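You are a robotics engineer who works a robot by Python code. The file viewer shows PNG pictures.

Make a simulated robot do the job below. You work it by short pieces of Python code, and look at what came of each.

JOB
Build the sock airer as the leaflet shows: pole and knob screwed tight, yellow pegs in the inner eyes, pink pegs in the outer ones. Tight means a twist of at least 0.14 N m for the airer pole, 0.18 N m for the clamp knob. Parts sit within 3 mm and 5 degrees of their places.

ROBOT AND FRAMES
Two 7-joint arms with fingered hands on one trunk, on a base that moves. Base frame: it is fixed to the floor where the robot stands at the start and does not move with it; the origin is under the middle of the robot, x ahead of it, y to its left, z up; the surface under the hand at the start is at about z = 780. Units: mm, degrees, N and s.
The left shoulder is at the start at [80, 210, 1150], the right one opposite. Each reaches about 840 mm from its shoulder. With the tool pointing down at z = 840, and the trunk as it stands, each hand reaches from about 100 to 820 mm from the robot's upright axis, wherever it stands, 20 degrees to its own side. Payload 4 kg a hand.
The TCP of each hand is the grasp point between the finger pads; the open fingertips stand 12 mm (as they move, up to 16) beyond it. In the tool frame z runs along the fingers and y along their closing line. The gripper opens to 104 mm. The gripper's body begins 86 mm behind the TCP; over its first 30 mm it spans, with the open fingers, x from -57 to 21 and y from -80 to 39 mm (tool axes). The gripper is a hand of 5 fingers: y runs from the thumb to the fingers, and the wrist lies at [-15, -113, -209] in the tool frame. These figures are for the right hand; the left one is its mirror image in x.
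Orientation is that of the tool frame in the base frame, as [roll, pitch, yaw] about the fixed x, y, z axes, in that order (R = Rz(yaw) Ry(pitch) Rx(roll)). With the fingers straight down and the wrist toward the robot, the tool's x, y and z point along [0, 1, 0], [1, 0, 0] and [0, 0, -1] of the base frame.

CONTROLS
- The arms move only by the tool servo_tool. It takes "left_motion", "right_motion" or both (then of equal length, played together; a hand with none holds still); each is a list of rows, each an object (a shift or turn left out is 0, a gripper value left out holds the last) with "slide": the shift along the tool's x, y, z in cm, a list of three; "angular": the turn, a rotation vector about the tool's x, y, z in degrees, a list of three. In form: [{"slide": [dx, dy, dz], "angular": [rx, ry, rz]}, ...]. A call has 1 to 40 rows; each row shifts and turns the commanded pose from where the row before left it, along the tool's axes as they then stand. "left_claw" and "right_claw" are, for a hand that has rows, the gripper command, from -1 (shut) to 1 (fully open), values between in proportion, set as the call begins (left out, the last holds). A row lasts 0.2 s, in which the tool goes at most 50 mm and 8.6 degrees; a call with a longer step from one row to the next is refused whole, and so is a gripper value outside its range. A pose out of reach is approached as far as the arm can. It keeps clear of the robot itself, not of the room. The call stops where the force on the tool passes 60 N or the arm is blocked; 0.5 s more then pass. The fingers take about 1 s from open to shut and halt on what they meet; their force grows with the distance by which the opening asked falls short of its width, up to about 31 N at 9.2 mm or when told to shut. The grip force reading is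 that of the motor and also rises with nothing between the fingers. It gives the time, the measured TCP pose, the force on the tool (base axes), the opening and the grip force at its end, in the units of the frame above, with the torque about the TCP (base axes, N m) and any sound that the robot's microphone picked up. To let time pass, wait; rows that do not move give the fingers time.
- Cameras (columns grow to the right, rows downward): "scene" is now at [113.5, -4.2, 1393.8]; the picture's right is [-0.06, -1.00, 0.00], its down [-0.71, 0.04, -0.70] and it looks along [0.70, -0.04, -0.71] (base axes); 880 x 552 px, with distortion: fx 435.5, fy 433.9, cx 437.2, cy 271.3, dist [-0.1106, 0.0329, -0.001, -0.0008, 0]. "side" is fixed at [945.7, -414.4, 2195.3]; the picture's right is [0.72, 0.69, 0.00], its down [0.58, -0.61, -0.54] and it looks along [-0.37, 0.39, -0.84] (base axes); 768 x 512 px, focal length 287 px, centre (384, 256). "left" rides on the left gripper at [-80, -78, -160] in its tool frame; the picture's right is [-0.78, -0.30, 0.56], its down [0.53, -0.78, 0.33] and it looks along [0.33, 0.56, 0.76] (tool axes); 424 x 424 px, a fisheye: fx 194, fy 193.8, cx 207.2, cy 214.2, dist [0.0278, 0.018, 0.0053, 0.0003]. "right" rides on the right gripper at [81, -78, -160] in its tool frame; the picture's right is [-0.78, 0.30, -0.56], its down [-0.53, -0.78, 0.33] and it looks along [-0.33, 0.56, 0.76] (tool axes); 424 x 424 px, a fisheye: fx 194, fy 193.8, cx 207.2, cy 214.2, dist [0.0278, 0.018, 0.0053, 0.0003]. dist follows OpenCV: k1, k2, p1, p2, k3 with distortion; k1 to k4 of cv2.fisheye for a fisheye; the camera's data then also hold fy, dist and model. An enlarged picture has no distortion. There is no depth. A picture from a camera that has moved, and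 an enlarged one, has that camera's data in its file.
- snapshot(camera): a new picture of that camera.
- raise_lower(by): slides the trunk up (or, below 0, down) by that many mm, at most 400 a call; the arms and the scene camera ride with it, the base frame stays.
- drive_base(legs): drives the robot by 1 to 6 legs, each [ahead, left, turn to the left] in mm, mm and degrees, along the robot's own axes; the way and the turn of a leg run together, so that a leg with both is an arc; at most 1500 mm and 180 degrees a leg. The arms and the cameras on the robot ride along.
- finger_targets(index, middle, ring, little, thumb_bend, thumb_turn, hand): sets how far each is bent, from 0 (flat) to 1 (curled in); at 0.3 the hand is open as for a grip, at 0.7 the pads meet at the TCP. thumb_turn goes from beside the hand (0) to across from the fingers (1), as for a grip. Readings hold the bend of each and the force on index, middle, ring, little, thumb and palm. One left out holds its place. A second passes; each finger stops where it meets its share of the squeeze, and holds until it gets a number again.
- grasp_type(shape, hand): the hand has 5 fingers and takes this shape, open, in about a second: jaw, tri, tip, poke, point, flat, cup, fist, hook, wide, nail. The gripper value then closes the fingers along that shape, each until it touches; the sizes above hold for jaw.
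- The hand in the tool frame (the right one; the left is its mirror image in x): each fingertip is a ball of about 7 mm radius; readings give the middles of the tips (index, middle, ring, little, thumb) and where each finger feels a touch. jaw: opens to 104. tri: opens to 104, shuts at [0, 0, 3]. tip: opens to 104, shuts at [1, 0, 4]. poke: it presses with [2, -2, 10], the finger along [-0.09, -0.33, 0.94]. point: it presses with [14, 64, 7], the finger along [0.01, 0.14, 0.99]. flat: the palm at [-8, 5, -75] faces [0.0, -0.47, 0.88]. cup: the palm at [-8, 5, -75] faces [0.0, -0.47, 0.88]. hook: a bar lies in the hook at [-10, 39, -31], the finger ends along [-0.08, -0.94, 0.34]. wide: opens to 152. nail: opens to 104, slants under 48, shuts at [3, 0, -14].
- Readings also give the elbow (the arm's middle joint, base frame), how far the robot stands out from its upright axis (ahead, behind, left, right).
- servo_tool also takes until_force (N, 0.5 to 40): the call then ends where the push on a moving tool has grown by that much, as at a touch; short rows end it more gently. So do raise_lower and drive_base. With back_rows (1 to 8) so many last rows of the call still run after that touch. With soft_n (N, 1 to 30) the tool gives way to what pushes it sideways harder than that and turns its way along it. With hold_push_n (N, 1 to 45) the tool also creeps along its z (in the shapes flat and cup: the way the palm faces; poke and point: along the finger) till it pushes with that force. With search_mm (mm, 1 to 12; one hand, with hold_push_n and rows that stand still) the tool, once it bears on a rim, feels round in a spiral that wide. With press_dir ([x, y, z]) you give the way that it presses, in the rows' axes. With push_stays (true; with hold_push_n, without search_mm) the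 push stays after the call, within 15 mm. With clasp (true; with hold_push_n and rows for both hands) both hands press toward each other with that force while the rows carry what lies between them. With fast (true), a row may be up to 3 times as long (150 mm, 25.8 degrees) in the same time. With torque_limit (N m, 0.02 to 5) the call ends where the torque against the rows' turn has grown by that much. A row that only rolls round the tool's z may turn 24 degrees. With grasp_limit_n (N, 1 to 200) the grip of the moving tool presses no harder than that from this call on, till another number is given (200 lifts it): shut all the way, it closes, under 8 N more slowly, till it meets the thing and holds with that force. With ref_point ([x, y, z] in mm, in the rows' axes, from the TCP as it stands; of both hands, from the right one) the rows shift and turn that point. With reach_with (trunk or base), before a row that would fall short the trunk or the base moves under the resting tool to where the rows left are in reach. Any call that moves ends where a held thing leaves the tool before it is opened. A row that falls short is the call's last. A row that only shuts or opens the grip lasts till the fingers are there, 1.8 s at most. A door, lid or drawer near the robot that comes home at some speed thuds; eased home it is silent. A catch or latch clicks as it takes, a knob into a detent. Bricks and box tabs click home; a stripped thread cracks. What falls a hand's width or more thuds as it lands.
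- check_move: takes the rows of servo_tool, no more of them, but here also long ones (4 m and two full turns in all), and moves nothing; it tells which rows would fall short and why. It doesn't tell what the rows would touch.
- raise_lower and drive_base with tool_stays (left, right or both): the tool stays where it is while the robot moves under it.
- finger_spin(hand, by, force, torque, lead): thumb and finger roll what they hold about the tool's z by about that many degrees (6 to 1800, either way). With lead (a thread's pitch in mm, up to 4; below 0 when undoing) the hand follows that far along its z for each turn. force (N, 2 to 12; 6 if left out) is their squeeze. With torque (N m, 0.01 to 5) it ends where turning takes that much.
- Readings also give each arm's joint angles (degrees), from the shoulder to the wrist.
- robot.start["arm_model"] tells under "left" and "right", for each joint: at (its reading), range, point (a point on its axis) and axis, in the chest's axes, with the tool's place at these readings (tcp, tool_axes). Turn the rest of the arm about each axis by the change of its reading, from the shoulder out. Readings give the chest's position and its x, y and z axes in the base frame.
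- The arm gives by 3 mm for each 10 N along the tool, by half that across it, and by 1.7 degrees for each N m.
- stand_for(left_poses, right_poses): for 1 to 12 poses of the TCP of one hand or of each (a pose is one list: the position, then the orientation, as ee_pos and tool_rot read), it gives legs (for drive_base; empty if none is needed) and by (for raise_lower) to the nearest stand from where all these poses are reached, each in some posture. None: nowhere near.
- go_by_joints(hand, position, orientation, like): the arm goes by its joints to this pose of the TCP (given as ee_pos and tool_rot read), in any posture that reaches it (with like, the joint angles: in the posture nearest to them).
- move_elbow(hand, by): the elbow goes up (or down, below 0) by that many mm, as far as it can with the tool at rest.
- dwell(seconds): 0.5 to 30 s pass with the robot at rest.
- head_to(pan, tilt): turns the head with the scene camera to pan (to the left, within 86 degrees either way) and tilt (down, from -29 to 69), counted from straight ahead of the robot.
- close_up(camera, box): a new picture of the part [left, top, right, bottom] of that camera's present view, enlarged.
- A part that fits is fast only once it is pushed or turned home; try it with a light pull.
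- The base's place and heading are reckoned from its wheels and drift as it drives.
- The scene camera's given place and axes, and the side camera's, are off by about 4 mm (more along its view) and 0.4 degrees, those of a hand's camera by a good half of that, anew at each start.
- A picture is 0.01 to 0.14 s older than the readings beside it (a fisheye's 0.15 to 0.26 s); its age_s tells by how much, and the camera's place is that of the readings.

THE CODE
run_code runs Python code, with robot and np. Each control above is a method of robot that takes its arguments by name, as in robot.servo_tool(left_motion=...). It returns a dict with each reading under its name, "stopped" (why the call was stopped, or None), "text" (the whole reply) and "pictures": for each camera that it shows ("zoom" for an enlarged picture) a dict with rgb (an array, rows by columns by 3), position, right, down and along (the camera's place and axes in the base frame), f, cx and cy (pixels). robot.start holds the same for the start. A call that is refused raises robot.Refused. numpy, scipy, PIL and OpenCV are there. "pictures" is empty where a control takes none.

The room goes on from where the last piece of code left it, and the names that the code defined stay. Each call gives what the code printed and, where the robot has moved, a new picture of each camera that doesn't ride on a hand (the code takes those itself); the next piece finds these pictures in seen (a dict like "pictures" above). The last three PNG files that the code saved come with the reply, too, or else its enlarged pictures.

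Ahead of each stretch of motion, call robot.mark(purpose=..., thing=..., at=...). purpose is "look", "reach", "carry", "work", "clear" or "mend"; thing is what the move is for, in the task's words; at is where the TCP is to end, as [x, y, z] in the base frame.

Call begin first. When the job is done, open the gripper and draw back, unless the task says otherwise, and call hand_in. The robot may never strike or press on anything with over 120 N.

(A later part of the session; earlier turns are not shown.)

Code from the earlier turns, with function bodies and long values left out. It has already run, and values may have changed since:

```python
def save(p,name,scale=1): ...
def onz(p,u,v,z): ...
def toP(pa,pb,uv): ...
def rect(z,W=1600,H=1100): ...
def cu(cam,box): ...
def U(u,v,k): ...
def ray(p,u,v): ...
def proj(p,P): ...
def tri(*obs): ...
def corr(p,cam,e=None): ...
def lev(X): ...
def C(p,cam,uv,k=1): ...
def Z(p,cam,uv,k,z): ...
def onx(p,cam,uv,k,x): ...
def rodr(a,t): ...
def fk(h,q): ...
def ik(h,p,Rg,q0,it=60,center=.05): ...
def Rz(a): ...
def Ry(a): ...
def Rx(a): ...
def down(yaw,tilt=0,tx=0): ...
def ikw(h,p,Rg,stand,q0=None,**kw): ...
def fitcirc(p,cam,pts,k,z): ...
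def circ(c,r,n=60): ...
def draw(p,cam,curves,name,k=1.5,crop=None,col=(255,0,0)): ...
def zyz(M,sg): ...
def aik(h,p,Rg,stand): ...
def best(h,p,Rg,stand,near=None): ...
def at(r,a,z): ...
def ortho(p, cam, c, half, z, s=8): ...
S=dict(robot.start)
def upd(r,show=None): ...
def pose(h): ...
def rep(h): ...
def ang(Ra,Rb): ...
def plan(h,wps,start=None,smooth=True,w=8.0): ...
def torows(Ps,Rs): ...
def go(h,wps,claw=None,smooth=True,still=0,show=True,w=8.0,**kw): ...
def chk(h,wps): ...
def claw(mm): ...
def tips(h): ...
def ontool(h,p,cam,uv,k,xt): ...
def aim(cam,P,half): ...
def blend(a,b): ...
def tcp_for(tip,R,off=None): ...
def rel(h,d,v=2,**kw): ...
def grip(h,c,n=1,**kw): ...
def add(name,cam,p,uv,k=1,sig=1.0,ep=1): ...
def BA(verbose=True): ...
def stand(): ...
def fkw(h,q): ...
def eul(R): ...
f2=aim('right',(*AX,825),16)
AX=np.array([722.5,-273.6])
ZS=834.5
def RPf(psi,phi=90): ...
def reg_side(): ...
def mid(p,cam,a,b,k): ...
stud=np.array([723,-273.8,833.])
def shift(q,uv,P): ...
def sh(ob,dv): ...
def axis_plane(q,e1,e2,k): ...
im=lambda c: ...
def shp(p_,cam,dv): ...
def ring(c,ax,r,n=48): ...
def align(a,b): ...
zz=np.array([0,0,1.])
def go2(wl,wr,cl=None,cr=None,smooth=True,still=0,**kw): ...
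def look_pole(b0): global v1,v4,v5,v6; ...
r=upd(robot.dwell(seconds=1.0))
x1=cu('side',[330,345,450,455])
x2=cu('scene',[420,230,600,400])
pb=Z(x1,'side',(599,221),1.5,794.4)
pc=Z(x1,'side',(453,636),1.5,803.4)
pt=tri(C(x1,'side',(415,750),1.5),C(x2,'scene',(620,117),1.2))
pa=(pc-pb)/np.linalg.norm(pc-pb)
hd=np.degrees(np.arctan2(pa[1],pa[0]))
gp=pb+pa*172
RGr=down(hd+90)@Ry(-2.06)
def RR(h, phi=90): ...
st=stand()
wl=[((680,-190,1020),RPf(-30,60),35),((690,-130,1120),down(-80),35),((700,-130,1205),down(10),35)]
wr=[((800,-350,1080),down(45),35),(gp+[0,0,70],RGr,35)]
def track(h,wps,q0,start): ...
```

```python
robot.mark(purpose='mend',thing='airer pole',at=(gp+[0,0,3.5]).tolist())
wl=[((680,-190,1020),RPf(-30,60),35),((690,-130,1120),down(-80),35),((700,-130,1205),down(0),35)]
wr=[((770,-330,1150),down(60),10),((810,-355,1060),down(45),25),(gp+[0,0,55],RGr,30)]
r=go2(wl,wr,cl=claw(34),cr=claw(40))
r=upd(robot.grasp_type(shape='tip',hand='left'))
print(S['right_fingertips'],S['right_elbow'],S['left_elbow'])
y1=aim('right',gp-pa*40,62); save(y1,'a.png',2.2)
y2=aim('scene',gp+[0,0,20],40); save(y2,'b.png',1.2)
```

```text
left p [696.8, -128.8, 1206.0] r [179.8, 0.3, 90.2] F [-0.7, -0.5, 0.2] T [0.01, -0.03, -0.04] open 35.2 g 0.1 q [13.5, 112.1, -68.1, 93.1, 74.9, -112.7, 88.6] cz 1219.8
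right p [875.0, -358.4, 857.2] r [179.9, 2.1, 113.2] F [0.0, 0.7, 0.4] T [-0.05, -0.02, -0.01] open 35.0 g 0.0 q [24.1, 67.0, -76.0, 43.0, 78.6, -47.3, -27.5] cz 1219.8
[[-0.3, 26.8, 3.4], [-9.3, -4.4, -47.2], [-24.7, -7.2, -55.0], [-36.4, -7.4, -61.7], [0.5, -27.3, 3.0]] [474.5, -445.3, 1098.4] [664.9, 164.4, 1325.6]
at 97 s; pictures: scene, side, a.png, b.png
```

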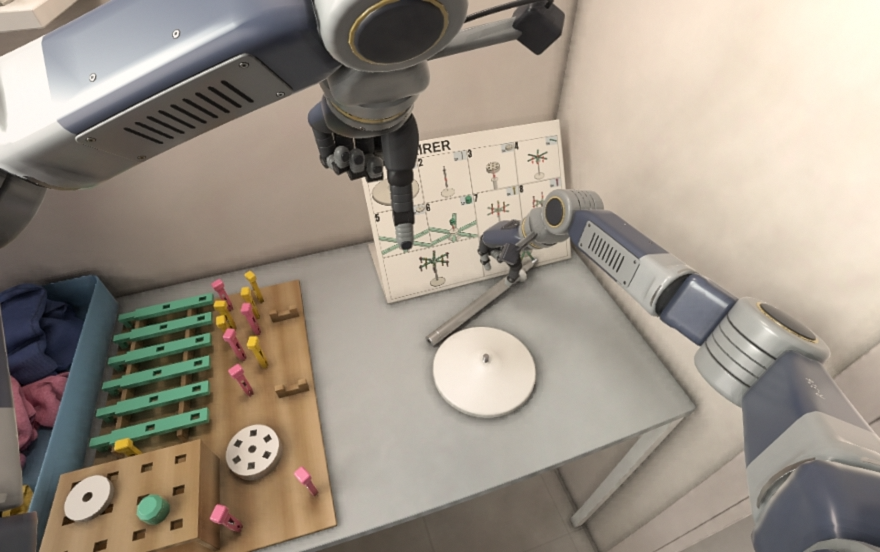

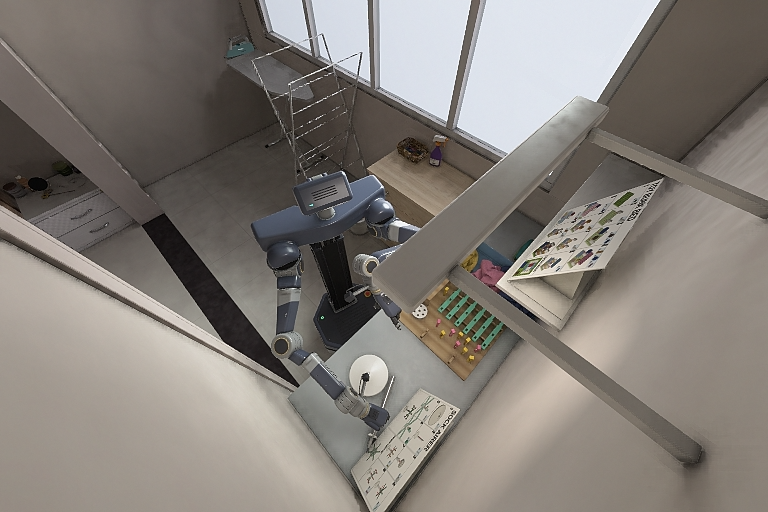

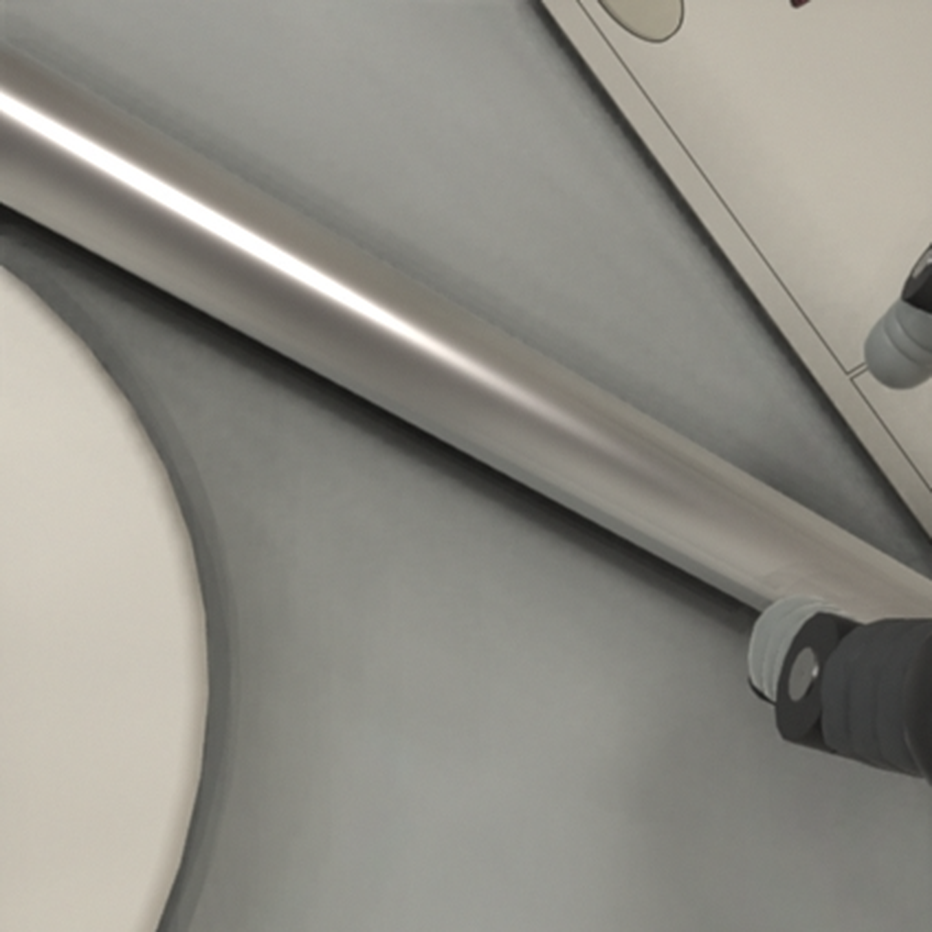

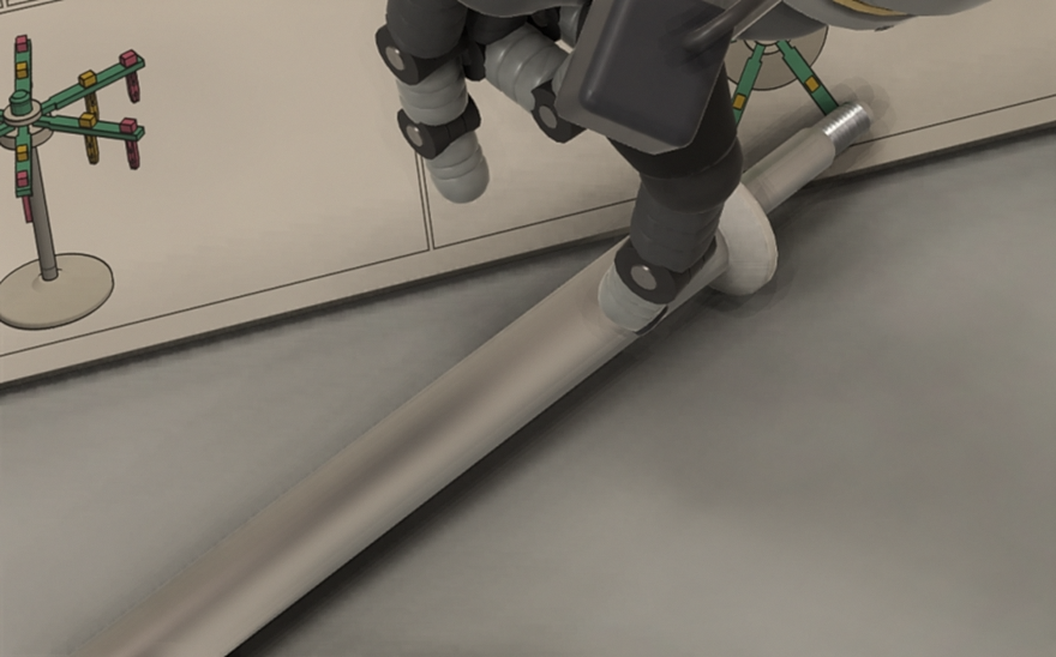

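```python
qr=corr(y1,'right'); n,th,a=axis_plane(qr,[(430,312),(900,565)],[(0,203),(740,597)],2.2); print('dist',11/np.sin(th/2),a*100)
qs=corr(y2,'scene'); n2,th2,a2=axis_plane(qs,[(150,595),(600,258)],[(228,655),(620,352)],1.2); print('dist',11/np.sin(th2/2),a2*100)
for dz in (-2,0,2):
    g=gp+[0,0,dz]; side_=np.cross(pa,zz); side_/=np.linalg.norm(side_)
    print(dz,'lateral by right cam',-(n@(g-qr['position']))/(n@side_),'by scene',-(n2@(g-qs['position']))/(n2@side_),'dist',np.linalg.norm(np.cross(g-qr['position'],pa)))
print(side_)
```

```text
dist 274.41638390260215 [-29.   90.2 -32. ]
dist 733.232589967505 [-42.4  90.5   2.5]
-2 lateral by right cam -1.5772647631544423 by scene -2.598596872350399 dist 230.89995934741972
0 lateral by right cam -0.8490673210236759 by scene -1.5335094207251927 dist 229.02519880894954
2 lateral by right cam -0.1208698788929094 by scene -0.468421969099986 dist 227.15255135291054
[-0.9 -0.4  0. ]
at 97 s; pictures: none, as the robot has not moved
```

```python
g=gp-0.9*side_; tg=g-3.0*RGr[:,2]
r=go('right',[(tg+[0,0,10],RGr,14),(tg,RGr,5)],claw=claw(40))
r=grip('right',-1,n=2,grasp_limit_n=22); print(S['right_finger forces'],r.get('right_touch'),S['right_fingertips'])
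y1=aim('right',g,30); save(y1,'a.png',1.5)
y2=aim('scene',g,22); save(y2,'b.png',1)
p,R=pose('right')
wps=[(p+[0,0,10],R,5),(p+[-8,0,90],R,20),((800,-325,1005),RR(-40,45),35),((719.5,-273.8,1025),RR(0),25)]
chk('right',wps)
```

```text
right p [876.9, -362.3, 801.6] r [-179.7, 2.3, 112.5] F [0.3, 0.4, -0.3] T [0.01, -0.03, -0.04] open 35.0 g 0.0 q [19.5, 62.7, -73.3, 33.4, 79.9, -42.5, -34.8] cz 1219.8
right p [876.7, -362.4, 801.2] r [-179.7, 2.2, 112.4] F [-0.6, -0.2, 0.1] T [0.04, -0.02, -0.01] open 15.9 g 22.1 q [19.6, 62.6, -73.3, 33.4, 79.9, -42.4, -34.8] cz 1219.8
[20.0, 0.0, 0.1, 0.0, 20.4, 0.1] [[0.6, 10.5, 4.5], None, None, None, [0.3, -12.3, 3.5]] [[1.1, 12.6, 3.8], [-8.3, -3.0, -55.3], [-25.0, -7.1, -63.0], [-35.8, -6.4, -68.7], [-0.8, -17.2, 1.7]]
24 every row is in reach
right fingertips at the last pose, as now bent (base frame): [[724.0, -260.0, 1024.0], [665.0, -276.0, 1033.0], [657.0, -280.0, 1050.0], [651.0, -280.0, 1061.0], [722.0, -290.0, 1025.0]]
at 101 s; pictures: scene, side, a.png, b.png
```

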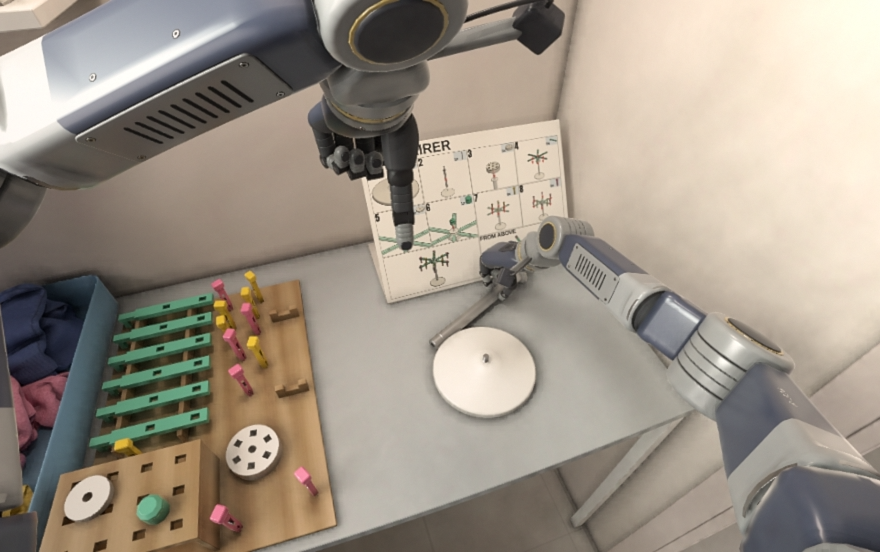

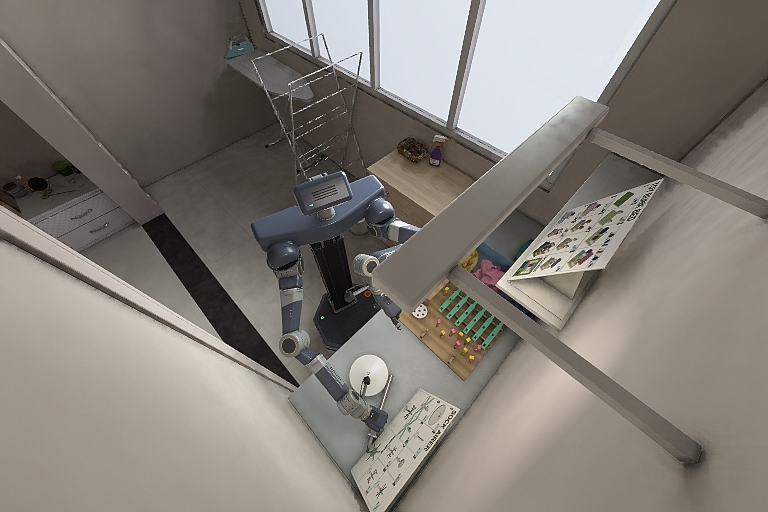

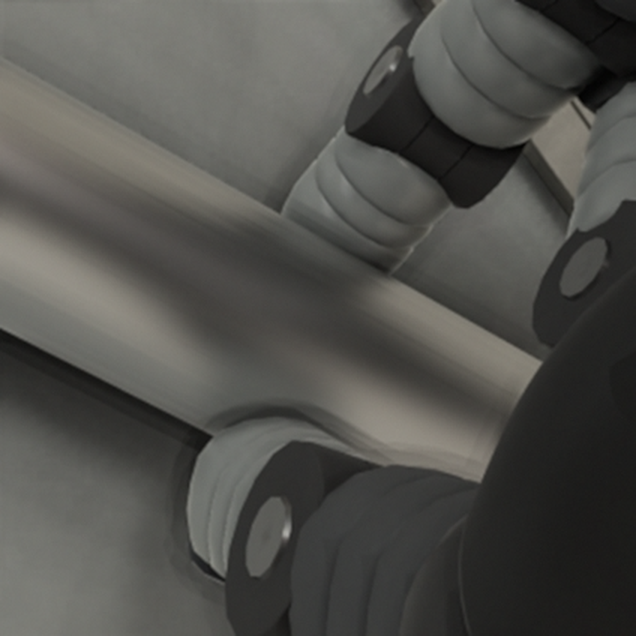

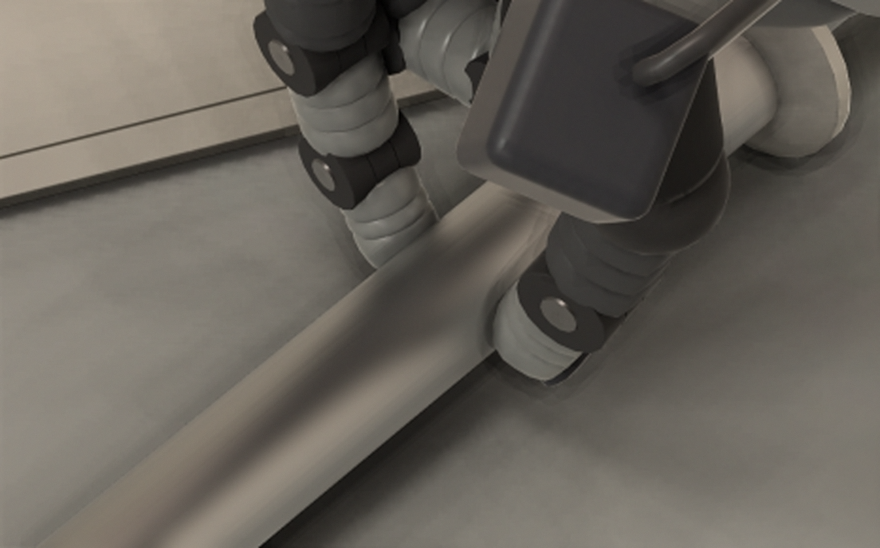

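```python
robot.mark(purpose='carry',thing='airer pole',at=[719.5,-273.8,1027])
wps=[(p+[0,0,10],R,6),(p+[-10,0,110],R,25),((800,-325,1030),RR(-40,45),35),((719.5,-273.8,1029),RR(0),25)]
r=go('right',wps); print(S['right_finger forces'],r.get('right_touch'),S['right_fingertips'],S['right_elbow'])
v1=aim('right',(*AX,ZS+15),40); save(v1,'a.png',2)
v6=aim('side',(*AX,980),22); save(v6,'b.png',1.3)
v4=aim('scene',(*AX,1000),110); save(v4,'c.png',1.5)
```

```text
right p [718.8, -272.6, 1027.8] r [102.7, 90.0, 102.9] F [-0.5, 0.3, -1.6] T [-0.01, 0.0, -0.01] open 15.9 g 21.8 q [76.8, 63.7, -112.8, 108.0, 8.9, 16.6, -42.8] cz 1219.5
[19.9, 0.1, 0.0, 0.1, 19.9, 0.0] [[1.3, 9.8, 4.1], None, None, None, [2.6, -12.2, 3.2]] [[1.1, 12.6, 3.8], [-8.3, -2.5, -59.0], [-25.7, -4.1, -65.9], [-36.8, -6.2, -71.0], [1.4, -16.6, 2.0]] [248.7, -528.0, 1089.4]
at 106 s; pictures: scene, side, a.png, b.png, c.png
```

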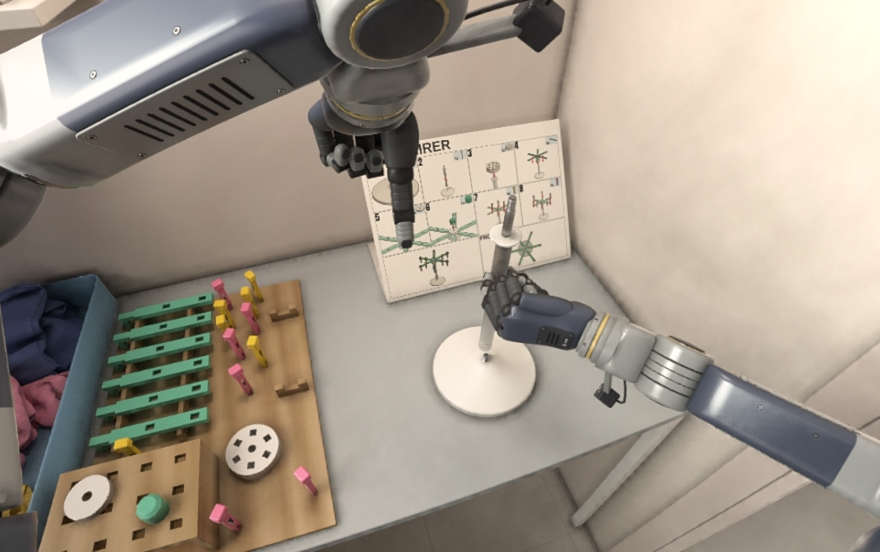

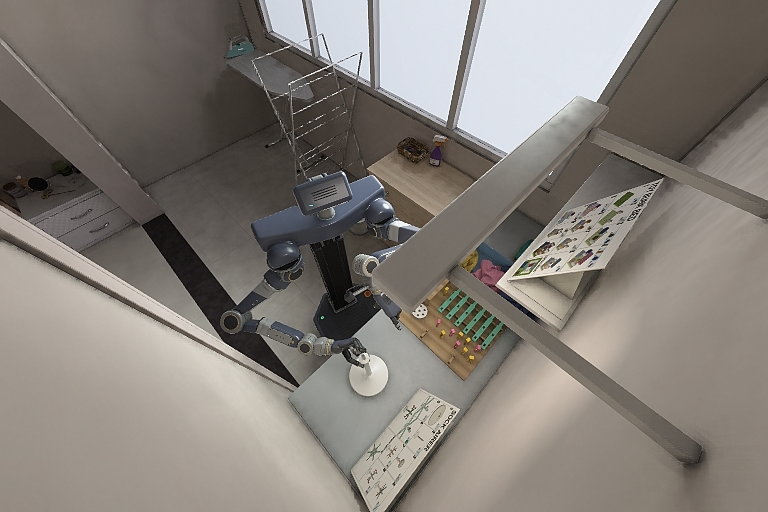

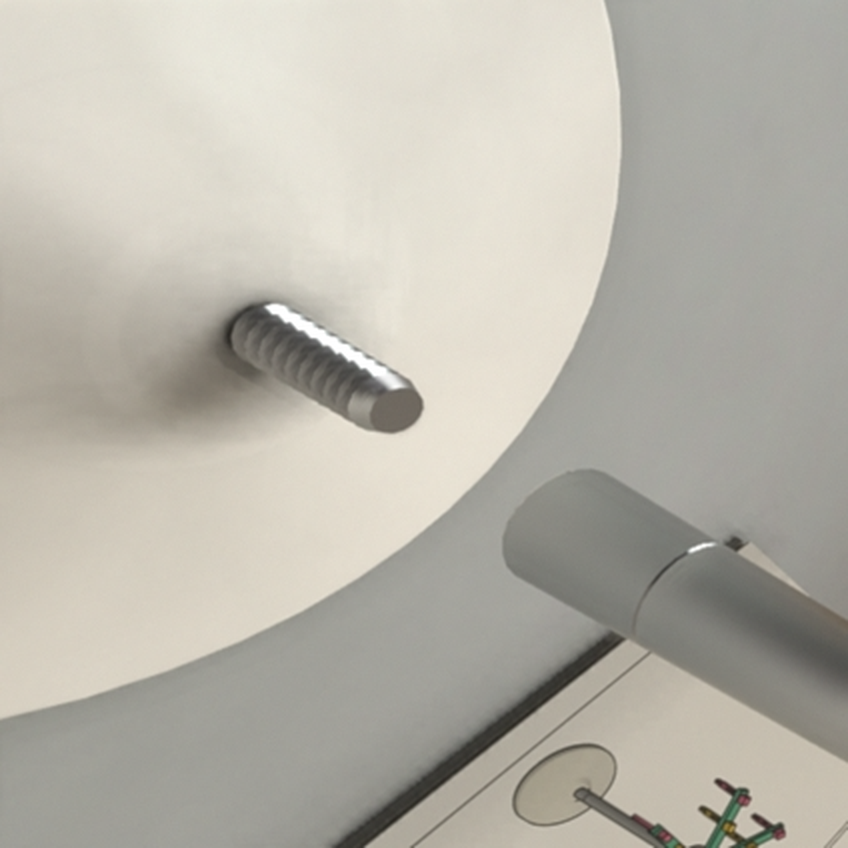

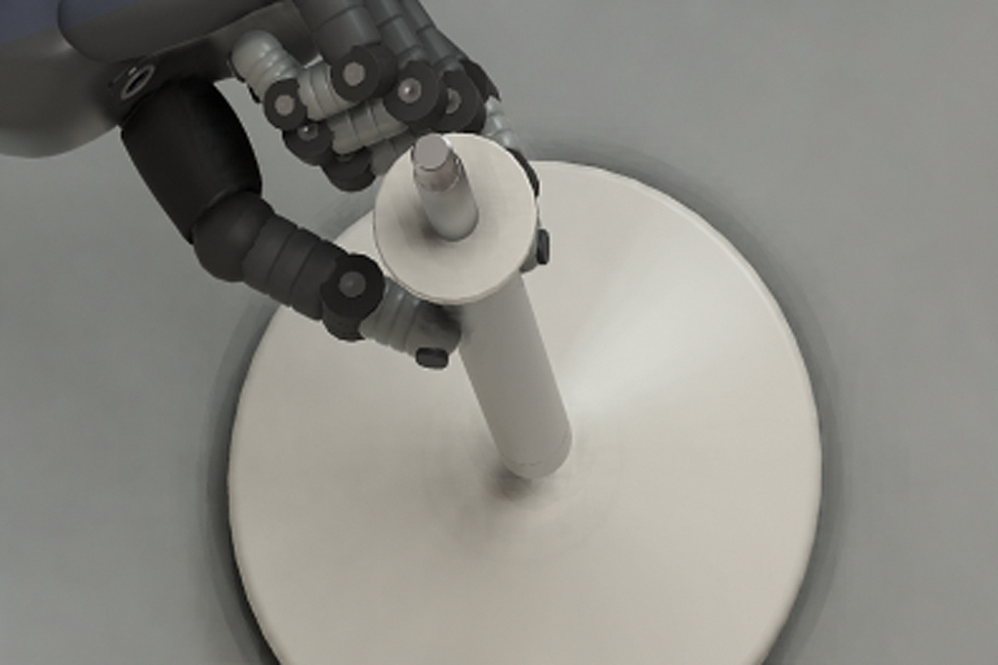

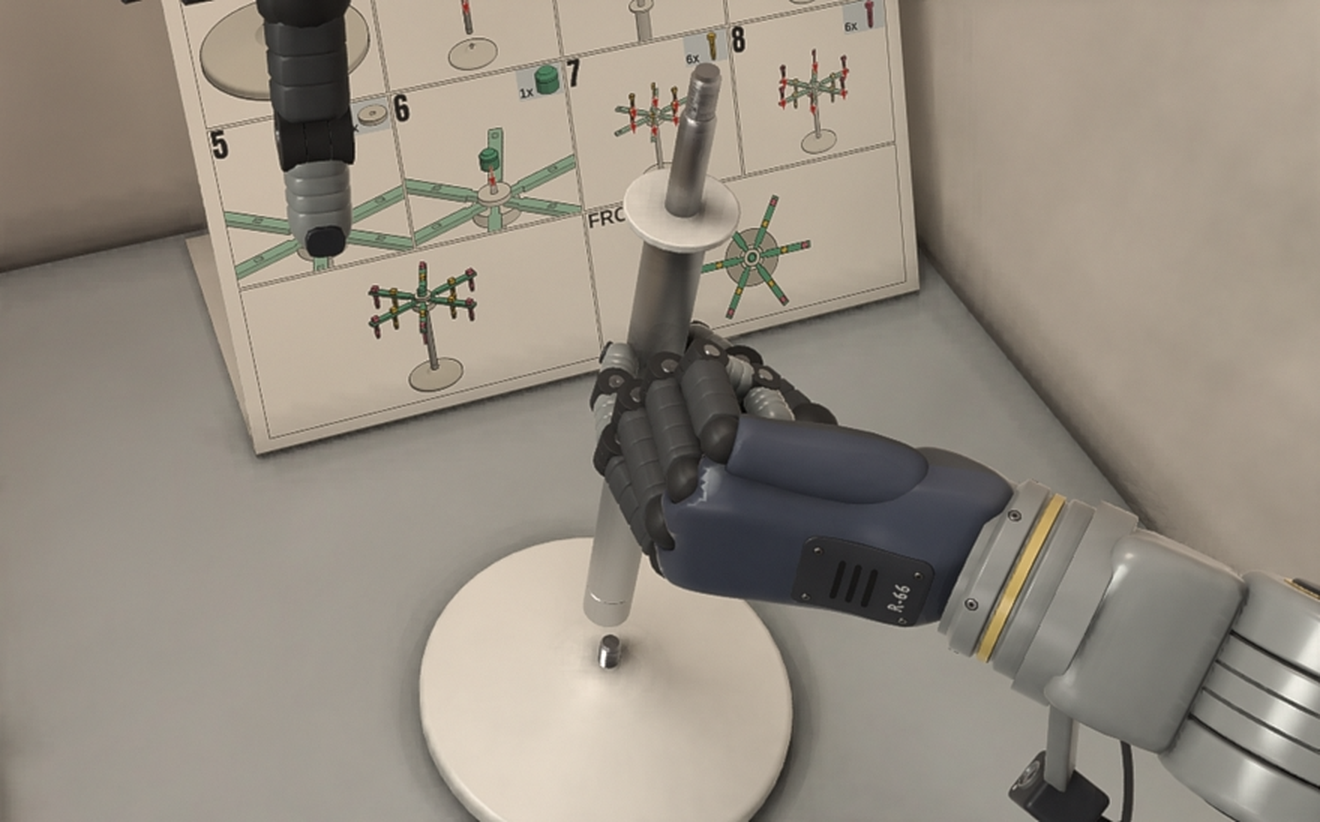

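```python
dr=shift(*C(v1,'right',(395,409),2),stud); dc=shift(*C(v4,'scene',(611,644),1.5),stud); print(dr,dc)
print('stud',tri(C(v1,'right',(395,409),2),C(v4,'scene',(611,644),1.5),C(f2,'right',(329,320),1.5)))
bot,e=tri(sh(mid(v1,'right',(600,473),(509,567),2),dr),C(v6,'side',(537,447),1.3),sh(C(v4,'scene',(608,608),1.5),dc)); print('bottom',bot,e)
top,e=tri(C(v6,'side',(432,153),1.3),sh(C(v4,'scene',(707,72),1.5),dc)); print('top',top,e,np.linalg.norm(top-bot))
ax=(top-bot)/np.linalg.norm(top-bot); p,R=pose('right'); print(ax*100,'at grip',R.T@(bot+ax*172-p))
PB_t=R.T@(bot-p); R2=align(ax,zz)@R
r=go('right',[(stud+[0,0,3.5]-R2@PB_t,R2,5)])
def look2():
    global v1,v4,v6,v7
    v1=aim('right',(*AX,ZS-2),26); v4=aim('scene',(*AX,ZS),15); v6=aim('side',(*AX,980),22); v7=aim('scene',(*AX,1125),25)
    b0=stud+[0,0,3.5]
    draw(shp(v1,'right',dr),'none',[ring(b0+zz*.6,zz,11),circ(stud-[0,0,16],5)],'a.png',1.5)
    draw(shp(v4,'scene',dc),'none',[ring(b0+zz*.6,zz,11),circ(stud-[0,0,16],5)],'b.png',1,crop=(200,0,700,548))
    draw(v6,'side',[ring(b0,zz,11),ring(b0+zz*309,zz,3.9),ring(b0+zz*252.5,zz,20)],'c.png',2,crop=(500,100,1050,850))
look2()
```

```text
[ 0.6 -0.8  0.4] [-0.1 -0.2 -0. ]
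stud (array([ 722.5, -273.4,  833. ]), [0.5, 0.5, 0.3])
bottom [ 730.8 -273.3  851.7] [0.9, 0.6, 0.7]
top [ 718.2 -276.4 1161.6] [0.3, 0.3] 310.1091627930203
[-4.1 -1.  99.9] at grip [ 4.2 -2.4  5. ]
right p [718.8, -273.1, 1015.9] r [-173.6, 88.0, -173.5] F [-0.2, 0.0, -1.0] T [0.0, 0.02, 0.01] open 15.9 g 21.9 q [76.3, 63.6, -114.0, 107.2, 8.8, 15.9, -42.4] cz 1219.5
at 107 s; pictures: scene, side, a.png, b.png, c.png
```

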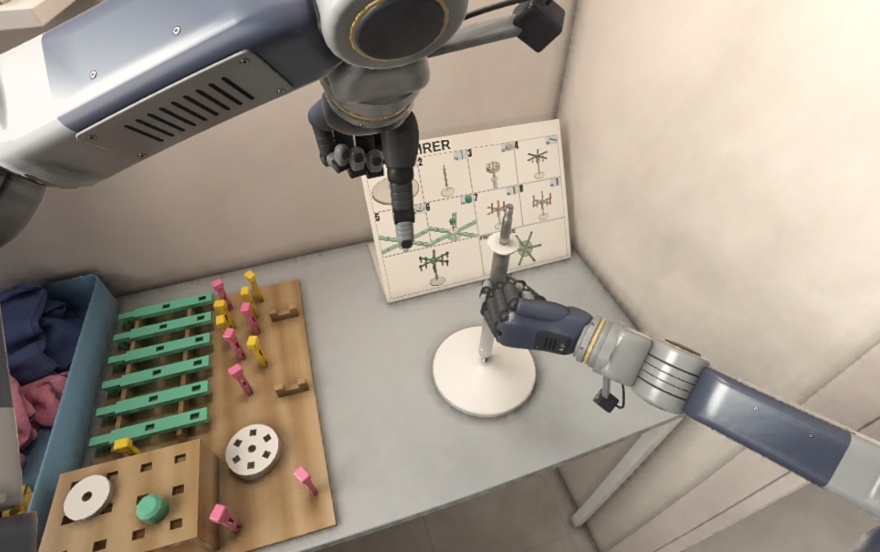

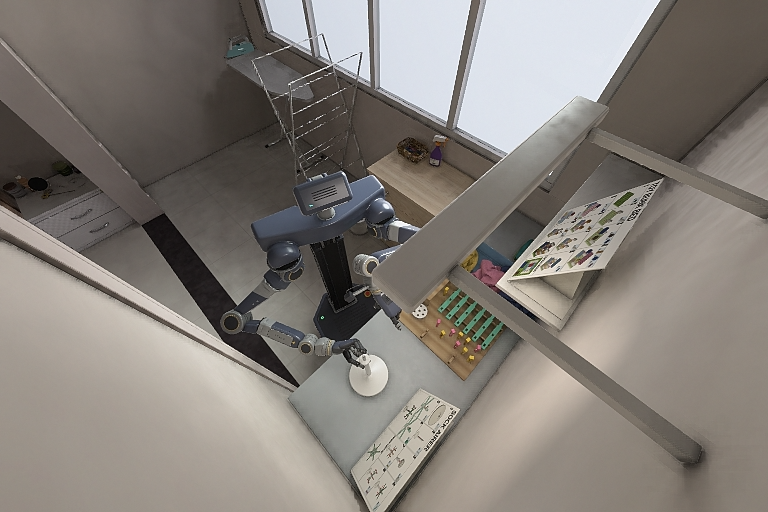

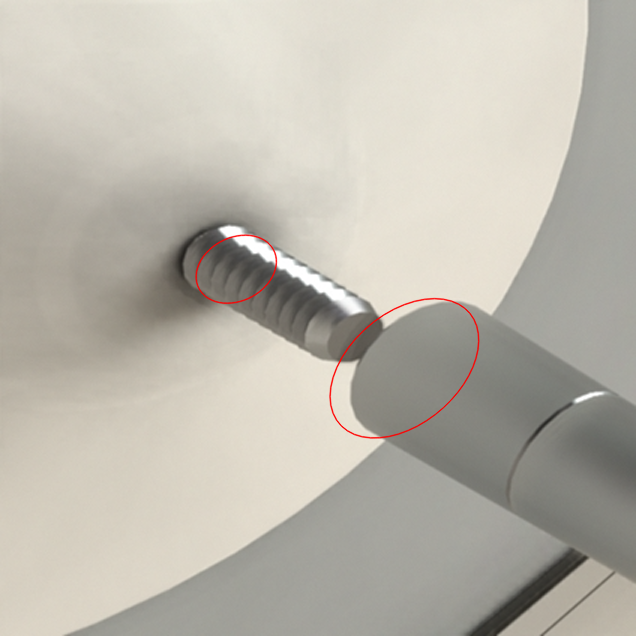

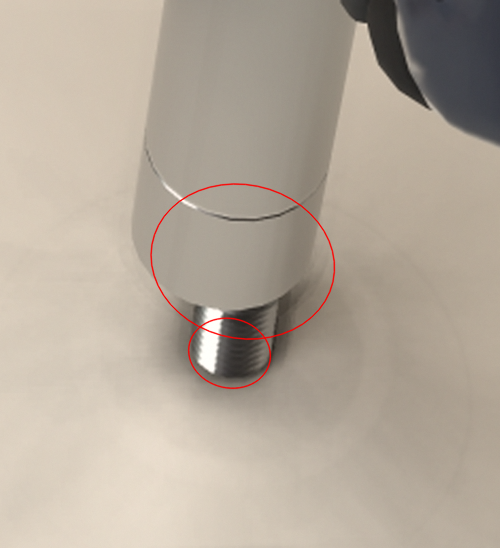

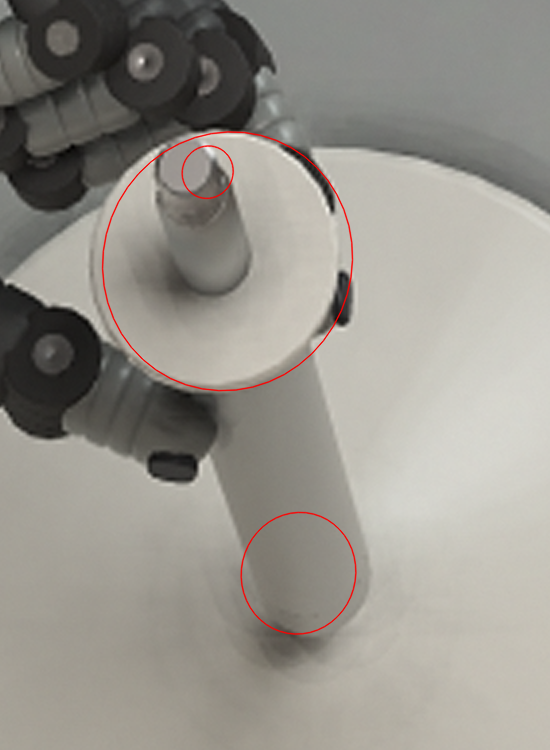

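```python
robot.mark(purpose='reach',thing='airer pole',at=[720.5,-275.5,1127])
r=go('left',[((718,-262,1185),down(0),30),((720.5,-275.5,1165),down(0),15),((720.5,-275.5,1127),down(0),10)],claw=claw(34))
print(S['left_fingertips'])
v5=aim('left',(*AX,1127),26); 
pl,Rl=pose('left')
draw(v5,'left',[ring(pl+Rl@[0,0,z],zz,r_) for z,r_ in [(-20,3.9),(3.5,6),(37,20)]]+[t for t in tips('left')[[0,4]]],'a.png',1.8)
v4=aim('scene',(*AX,ZS),15); v6=aim('side',(*AX,980),22); v7=aim('scene',(*AX,1125),25)
draw(shp(v7,'scene',dc),'none',[ring(pl+Rl@[0,0,z],zz,r_) for z,r_ in [(-20,3.9),(37,20)]]+[t for t in tips('left')[[0,4]]],'b.png',1)
b0=stud+[0,0,3.5]
draw(shp(v4,'scene',dc),'none',[ring(b0+zz*.6,zz,11),circ(stud-[0,0,16],5)],'c.png',1,crop=(200,0,700,548))
```

```text
left p [721.8, -275.0, 1128.7] r [-180.0, -0.1, 90.1] F [0.1, -0.2, -0.4] T [0.01, 0.01, -0.02] open 36.1 g 0.1 q [-12.2, 104.1, -85.4, 65.9, 63.5, -100.7, 87.8] cz 1220.0
[[-0.4, 24.5, 3.9], [9.1, -3.3, -47.8], [24.6, -6.9, -55.3], [36.0, -8.2, -61.5], [0.7, -23.5, 2.3]]
at 111 s; pictures: scene, side, a.png, b.png, c.png
```

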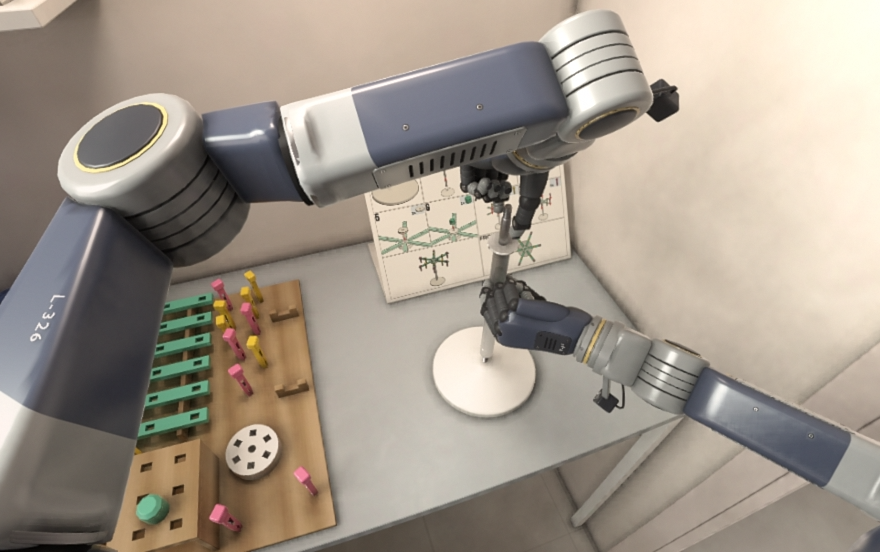

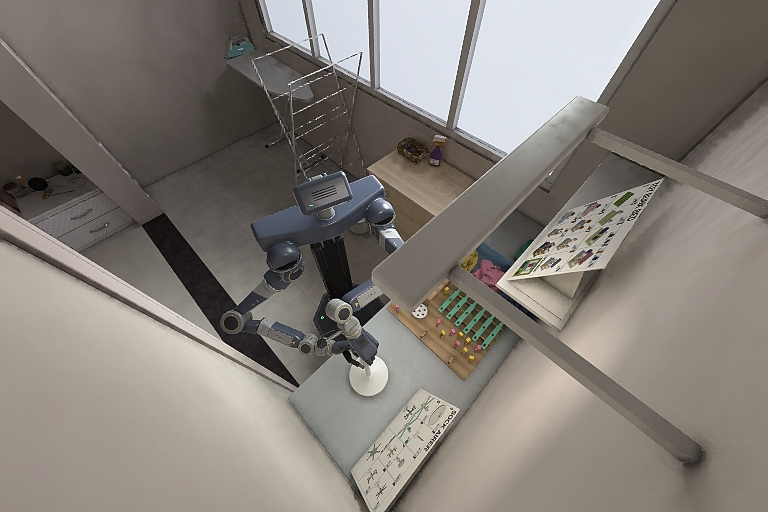

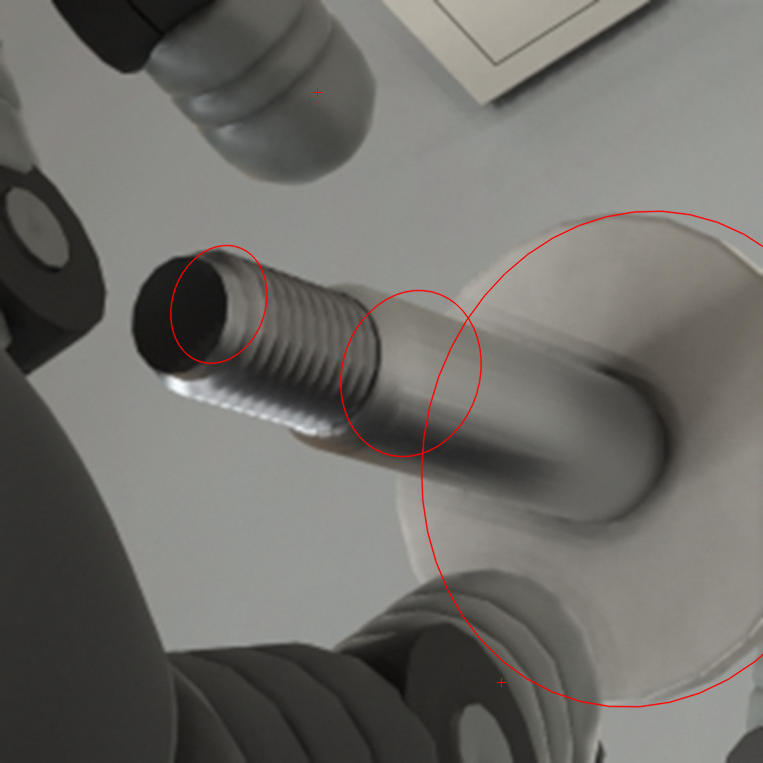

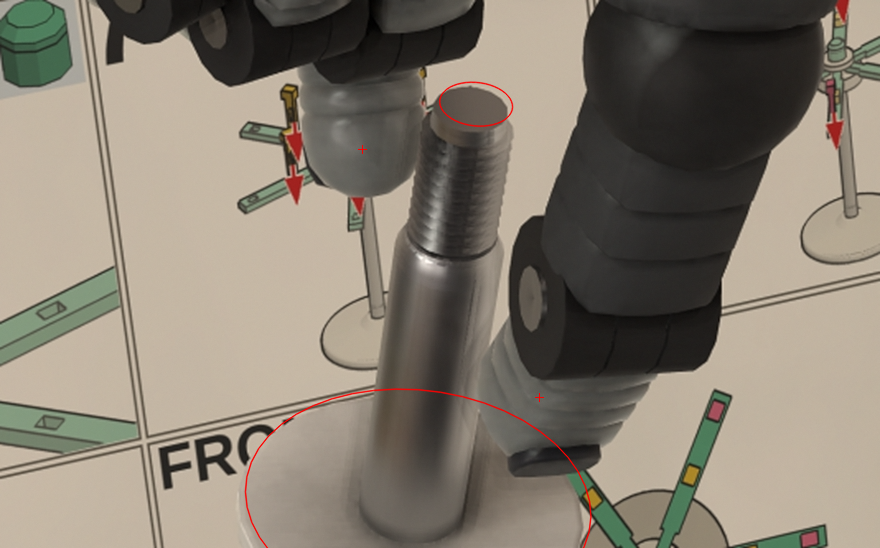

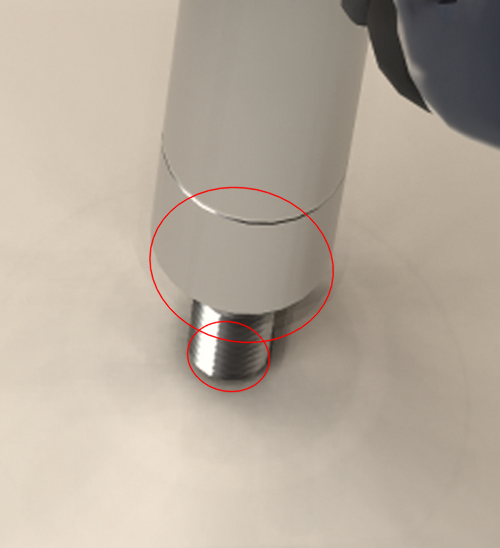

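```python
r=grip('left',-1,n=2,grasp_limit_n=12); print(S['left_finger forces'],r.get('left_touch'),S['left_fingertips'],S['right_contact_force'])
def look3(b0):
    global v1,v4,v6
    v1=aim('right',(*AX,ZS-2),26); v4=aim('scene',(*AX,ZS),15); v6=aim('side',(*AX,835),15)
    draw(shp(v1,'right',dr),'none',[ring(b0+zz*.6,zz,11),circ(stud-[0,0,16],5)],'a.png',1.8)
    draw(shp(v4,'scene',dc),'none',[ring(b0+zz*.6,zz,11),circ(stud-[0,0,16],5)],'b.png',1,crop=(200,0,700,548))
    draw(v6,'side',[ring(b0,zz,11)],'c.png',3,crop=(900,500,1400,1000))
look3(stud+[0,0,3.5])
```

```text
left p [721.7, -275.1, 1128.7] r [-180.0, -0.1, 90.1] F [-0.5, 0.6, -0.3] T [0.01, -0.03, 0.02] open 9.0 g 10.2 q [-12.3, 104.1, -85.4, 65.9, 63.5, -100.7, 87.8] cz 1220.0
[8.5, 0.0, 0.0, 0.0, 8.3, 0.0] [[0.4, 5.5, 3.5], None, None, None, [0.0, -5.7, 1.8]] [[-1.0, 10.2, 3.7], [9.4, -2.1, -54.0], [25.5, -7.3, -62.1], [34.7, -8.2, -67.8], [-0.7, -11.5, 1.9]] [0.1, -0.9, -1.7]
at 113 s; pictures: scene, side, a.png, b.png, c.png
```

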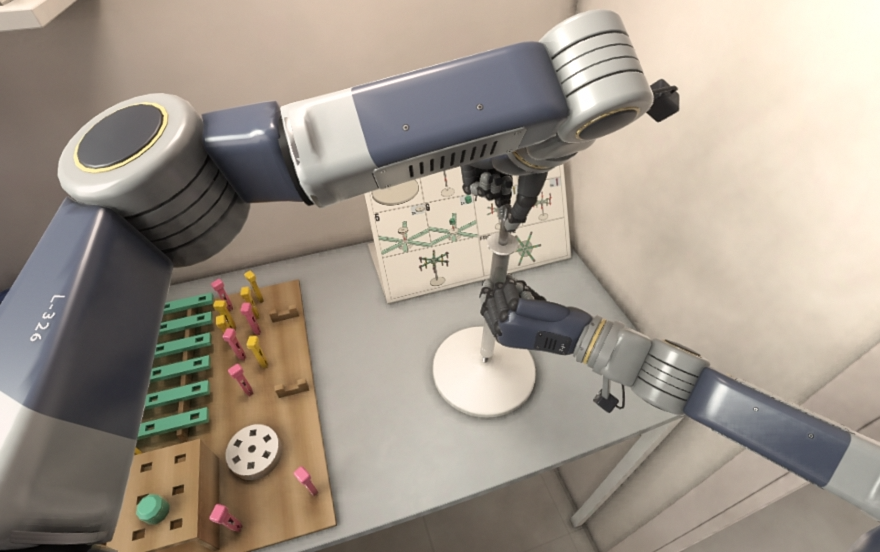

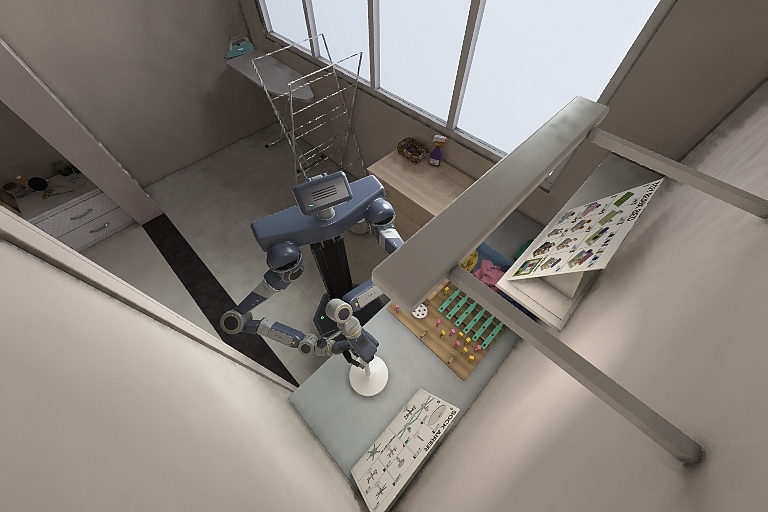

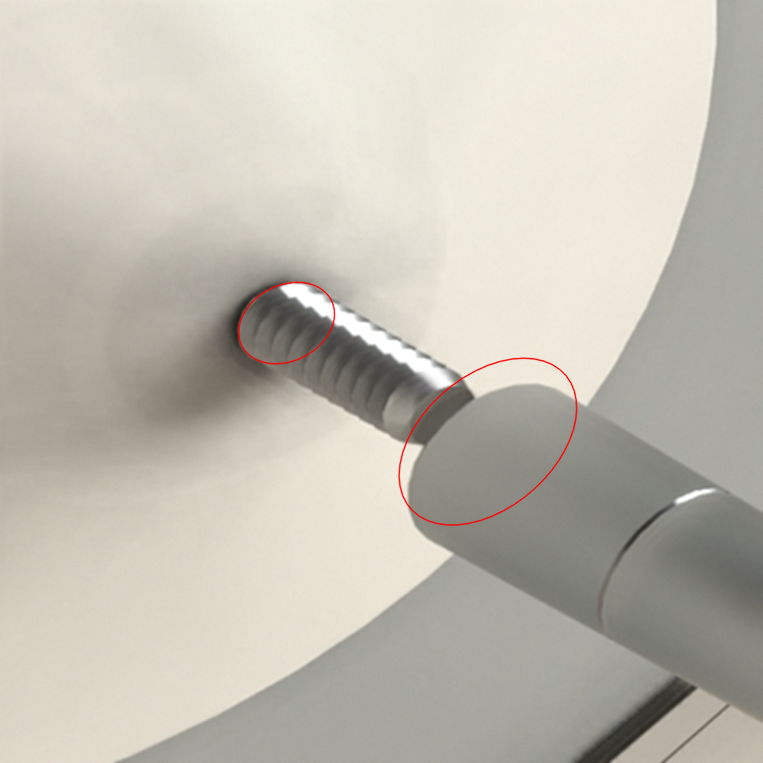

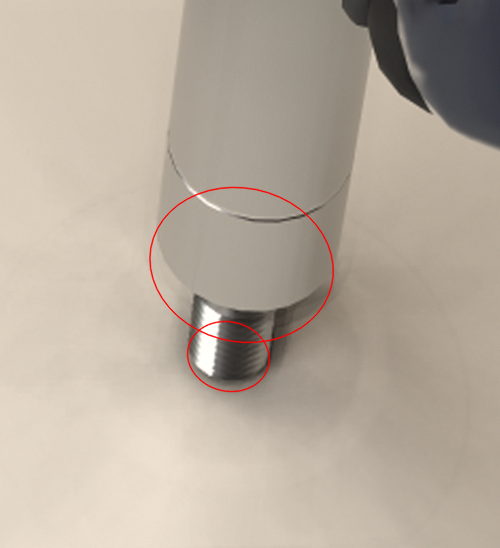

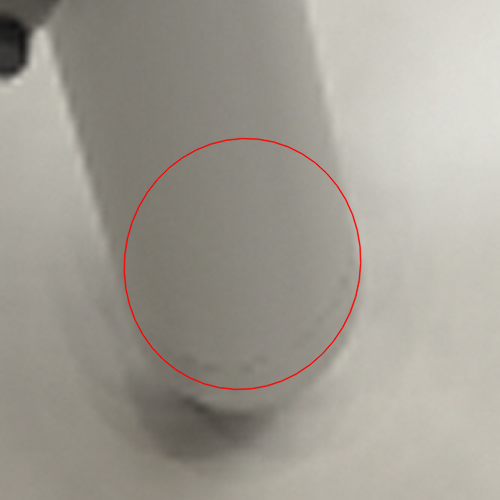

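```python
def off(q,P,d,k): return (q,tuple(proj(q,P)+np.array(d)/k))
b0=stud+[0,0,4.1]
bot,e=tri(off(shp(v1,'right',dr),b0,(9,24),1.8),off(shp(v4,'scene',dc),b0,(6,-23),1),off(corr(v6,'side'),b0,(-1,22),3)); print(bot-stud,e)
d=stud-bot; d[2]=0
pl,_=pose('left'); pr,_=pose('right')
dtop=np.array([723.3,-273.8,0])-[721.5,-275.2,0]; dmid=d+(dtop-d)*176/287; print(d,dtop,dmid)
robot.mark(purpose='carry',thing='airer pole',at=[723,-273.8,1120])
dz=-(bot[2]-stud[2]-2.0)
r=go2([(pl+dtop+[0,0,dz],None,2)],[(pr+dmid+[0,0,dz],None,2)],smooth=False)
look3(stud+[0,0,2])
```

```text
[ 1.6 -1.4  5.8] [0.2, 0.2, 0.2]
[-1.6  1.4  0. ] [1.8 1.4 0. ] [0.5 1.4 0. ]
left p [722.7, -273.6, 1124.2] r [-180.0, -0.1, 90.1] F [-0.5, -0.2, 0.6] T [-0.01, 0.04, 0.01] open 10.0 g 10.6 q [-12.0, 103.6, -85.6, 66.3, 63.2, -100.4, 88.0] cz 1220.0
right p [720.8, -271.3, 1010.9] r [-166.5, 87.8, -166.3] F [0.3, -0.2, 0.2] T [0.07, -0.01, 0.0] open 15.9 g 21.4 q [76.2, 63.0, -114.3, 106.8, 8.5, 15.7, -42.8] cz 1220.0
at 114 s; pictures: scene, side, a.png, b.png, c.png
```

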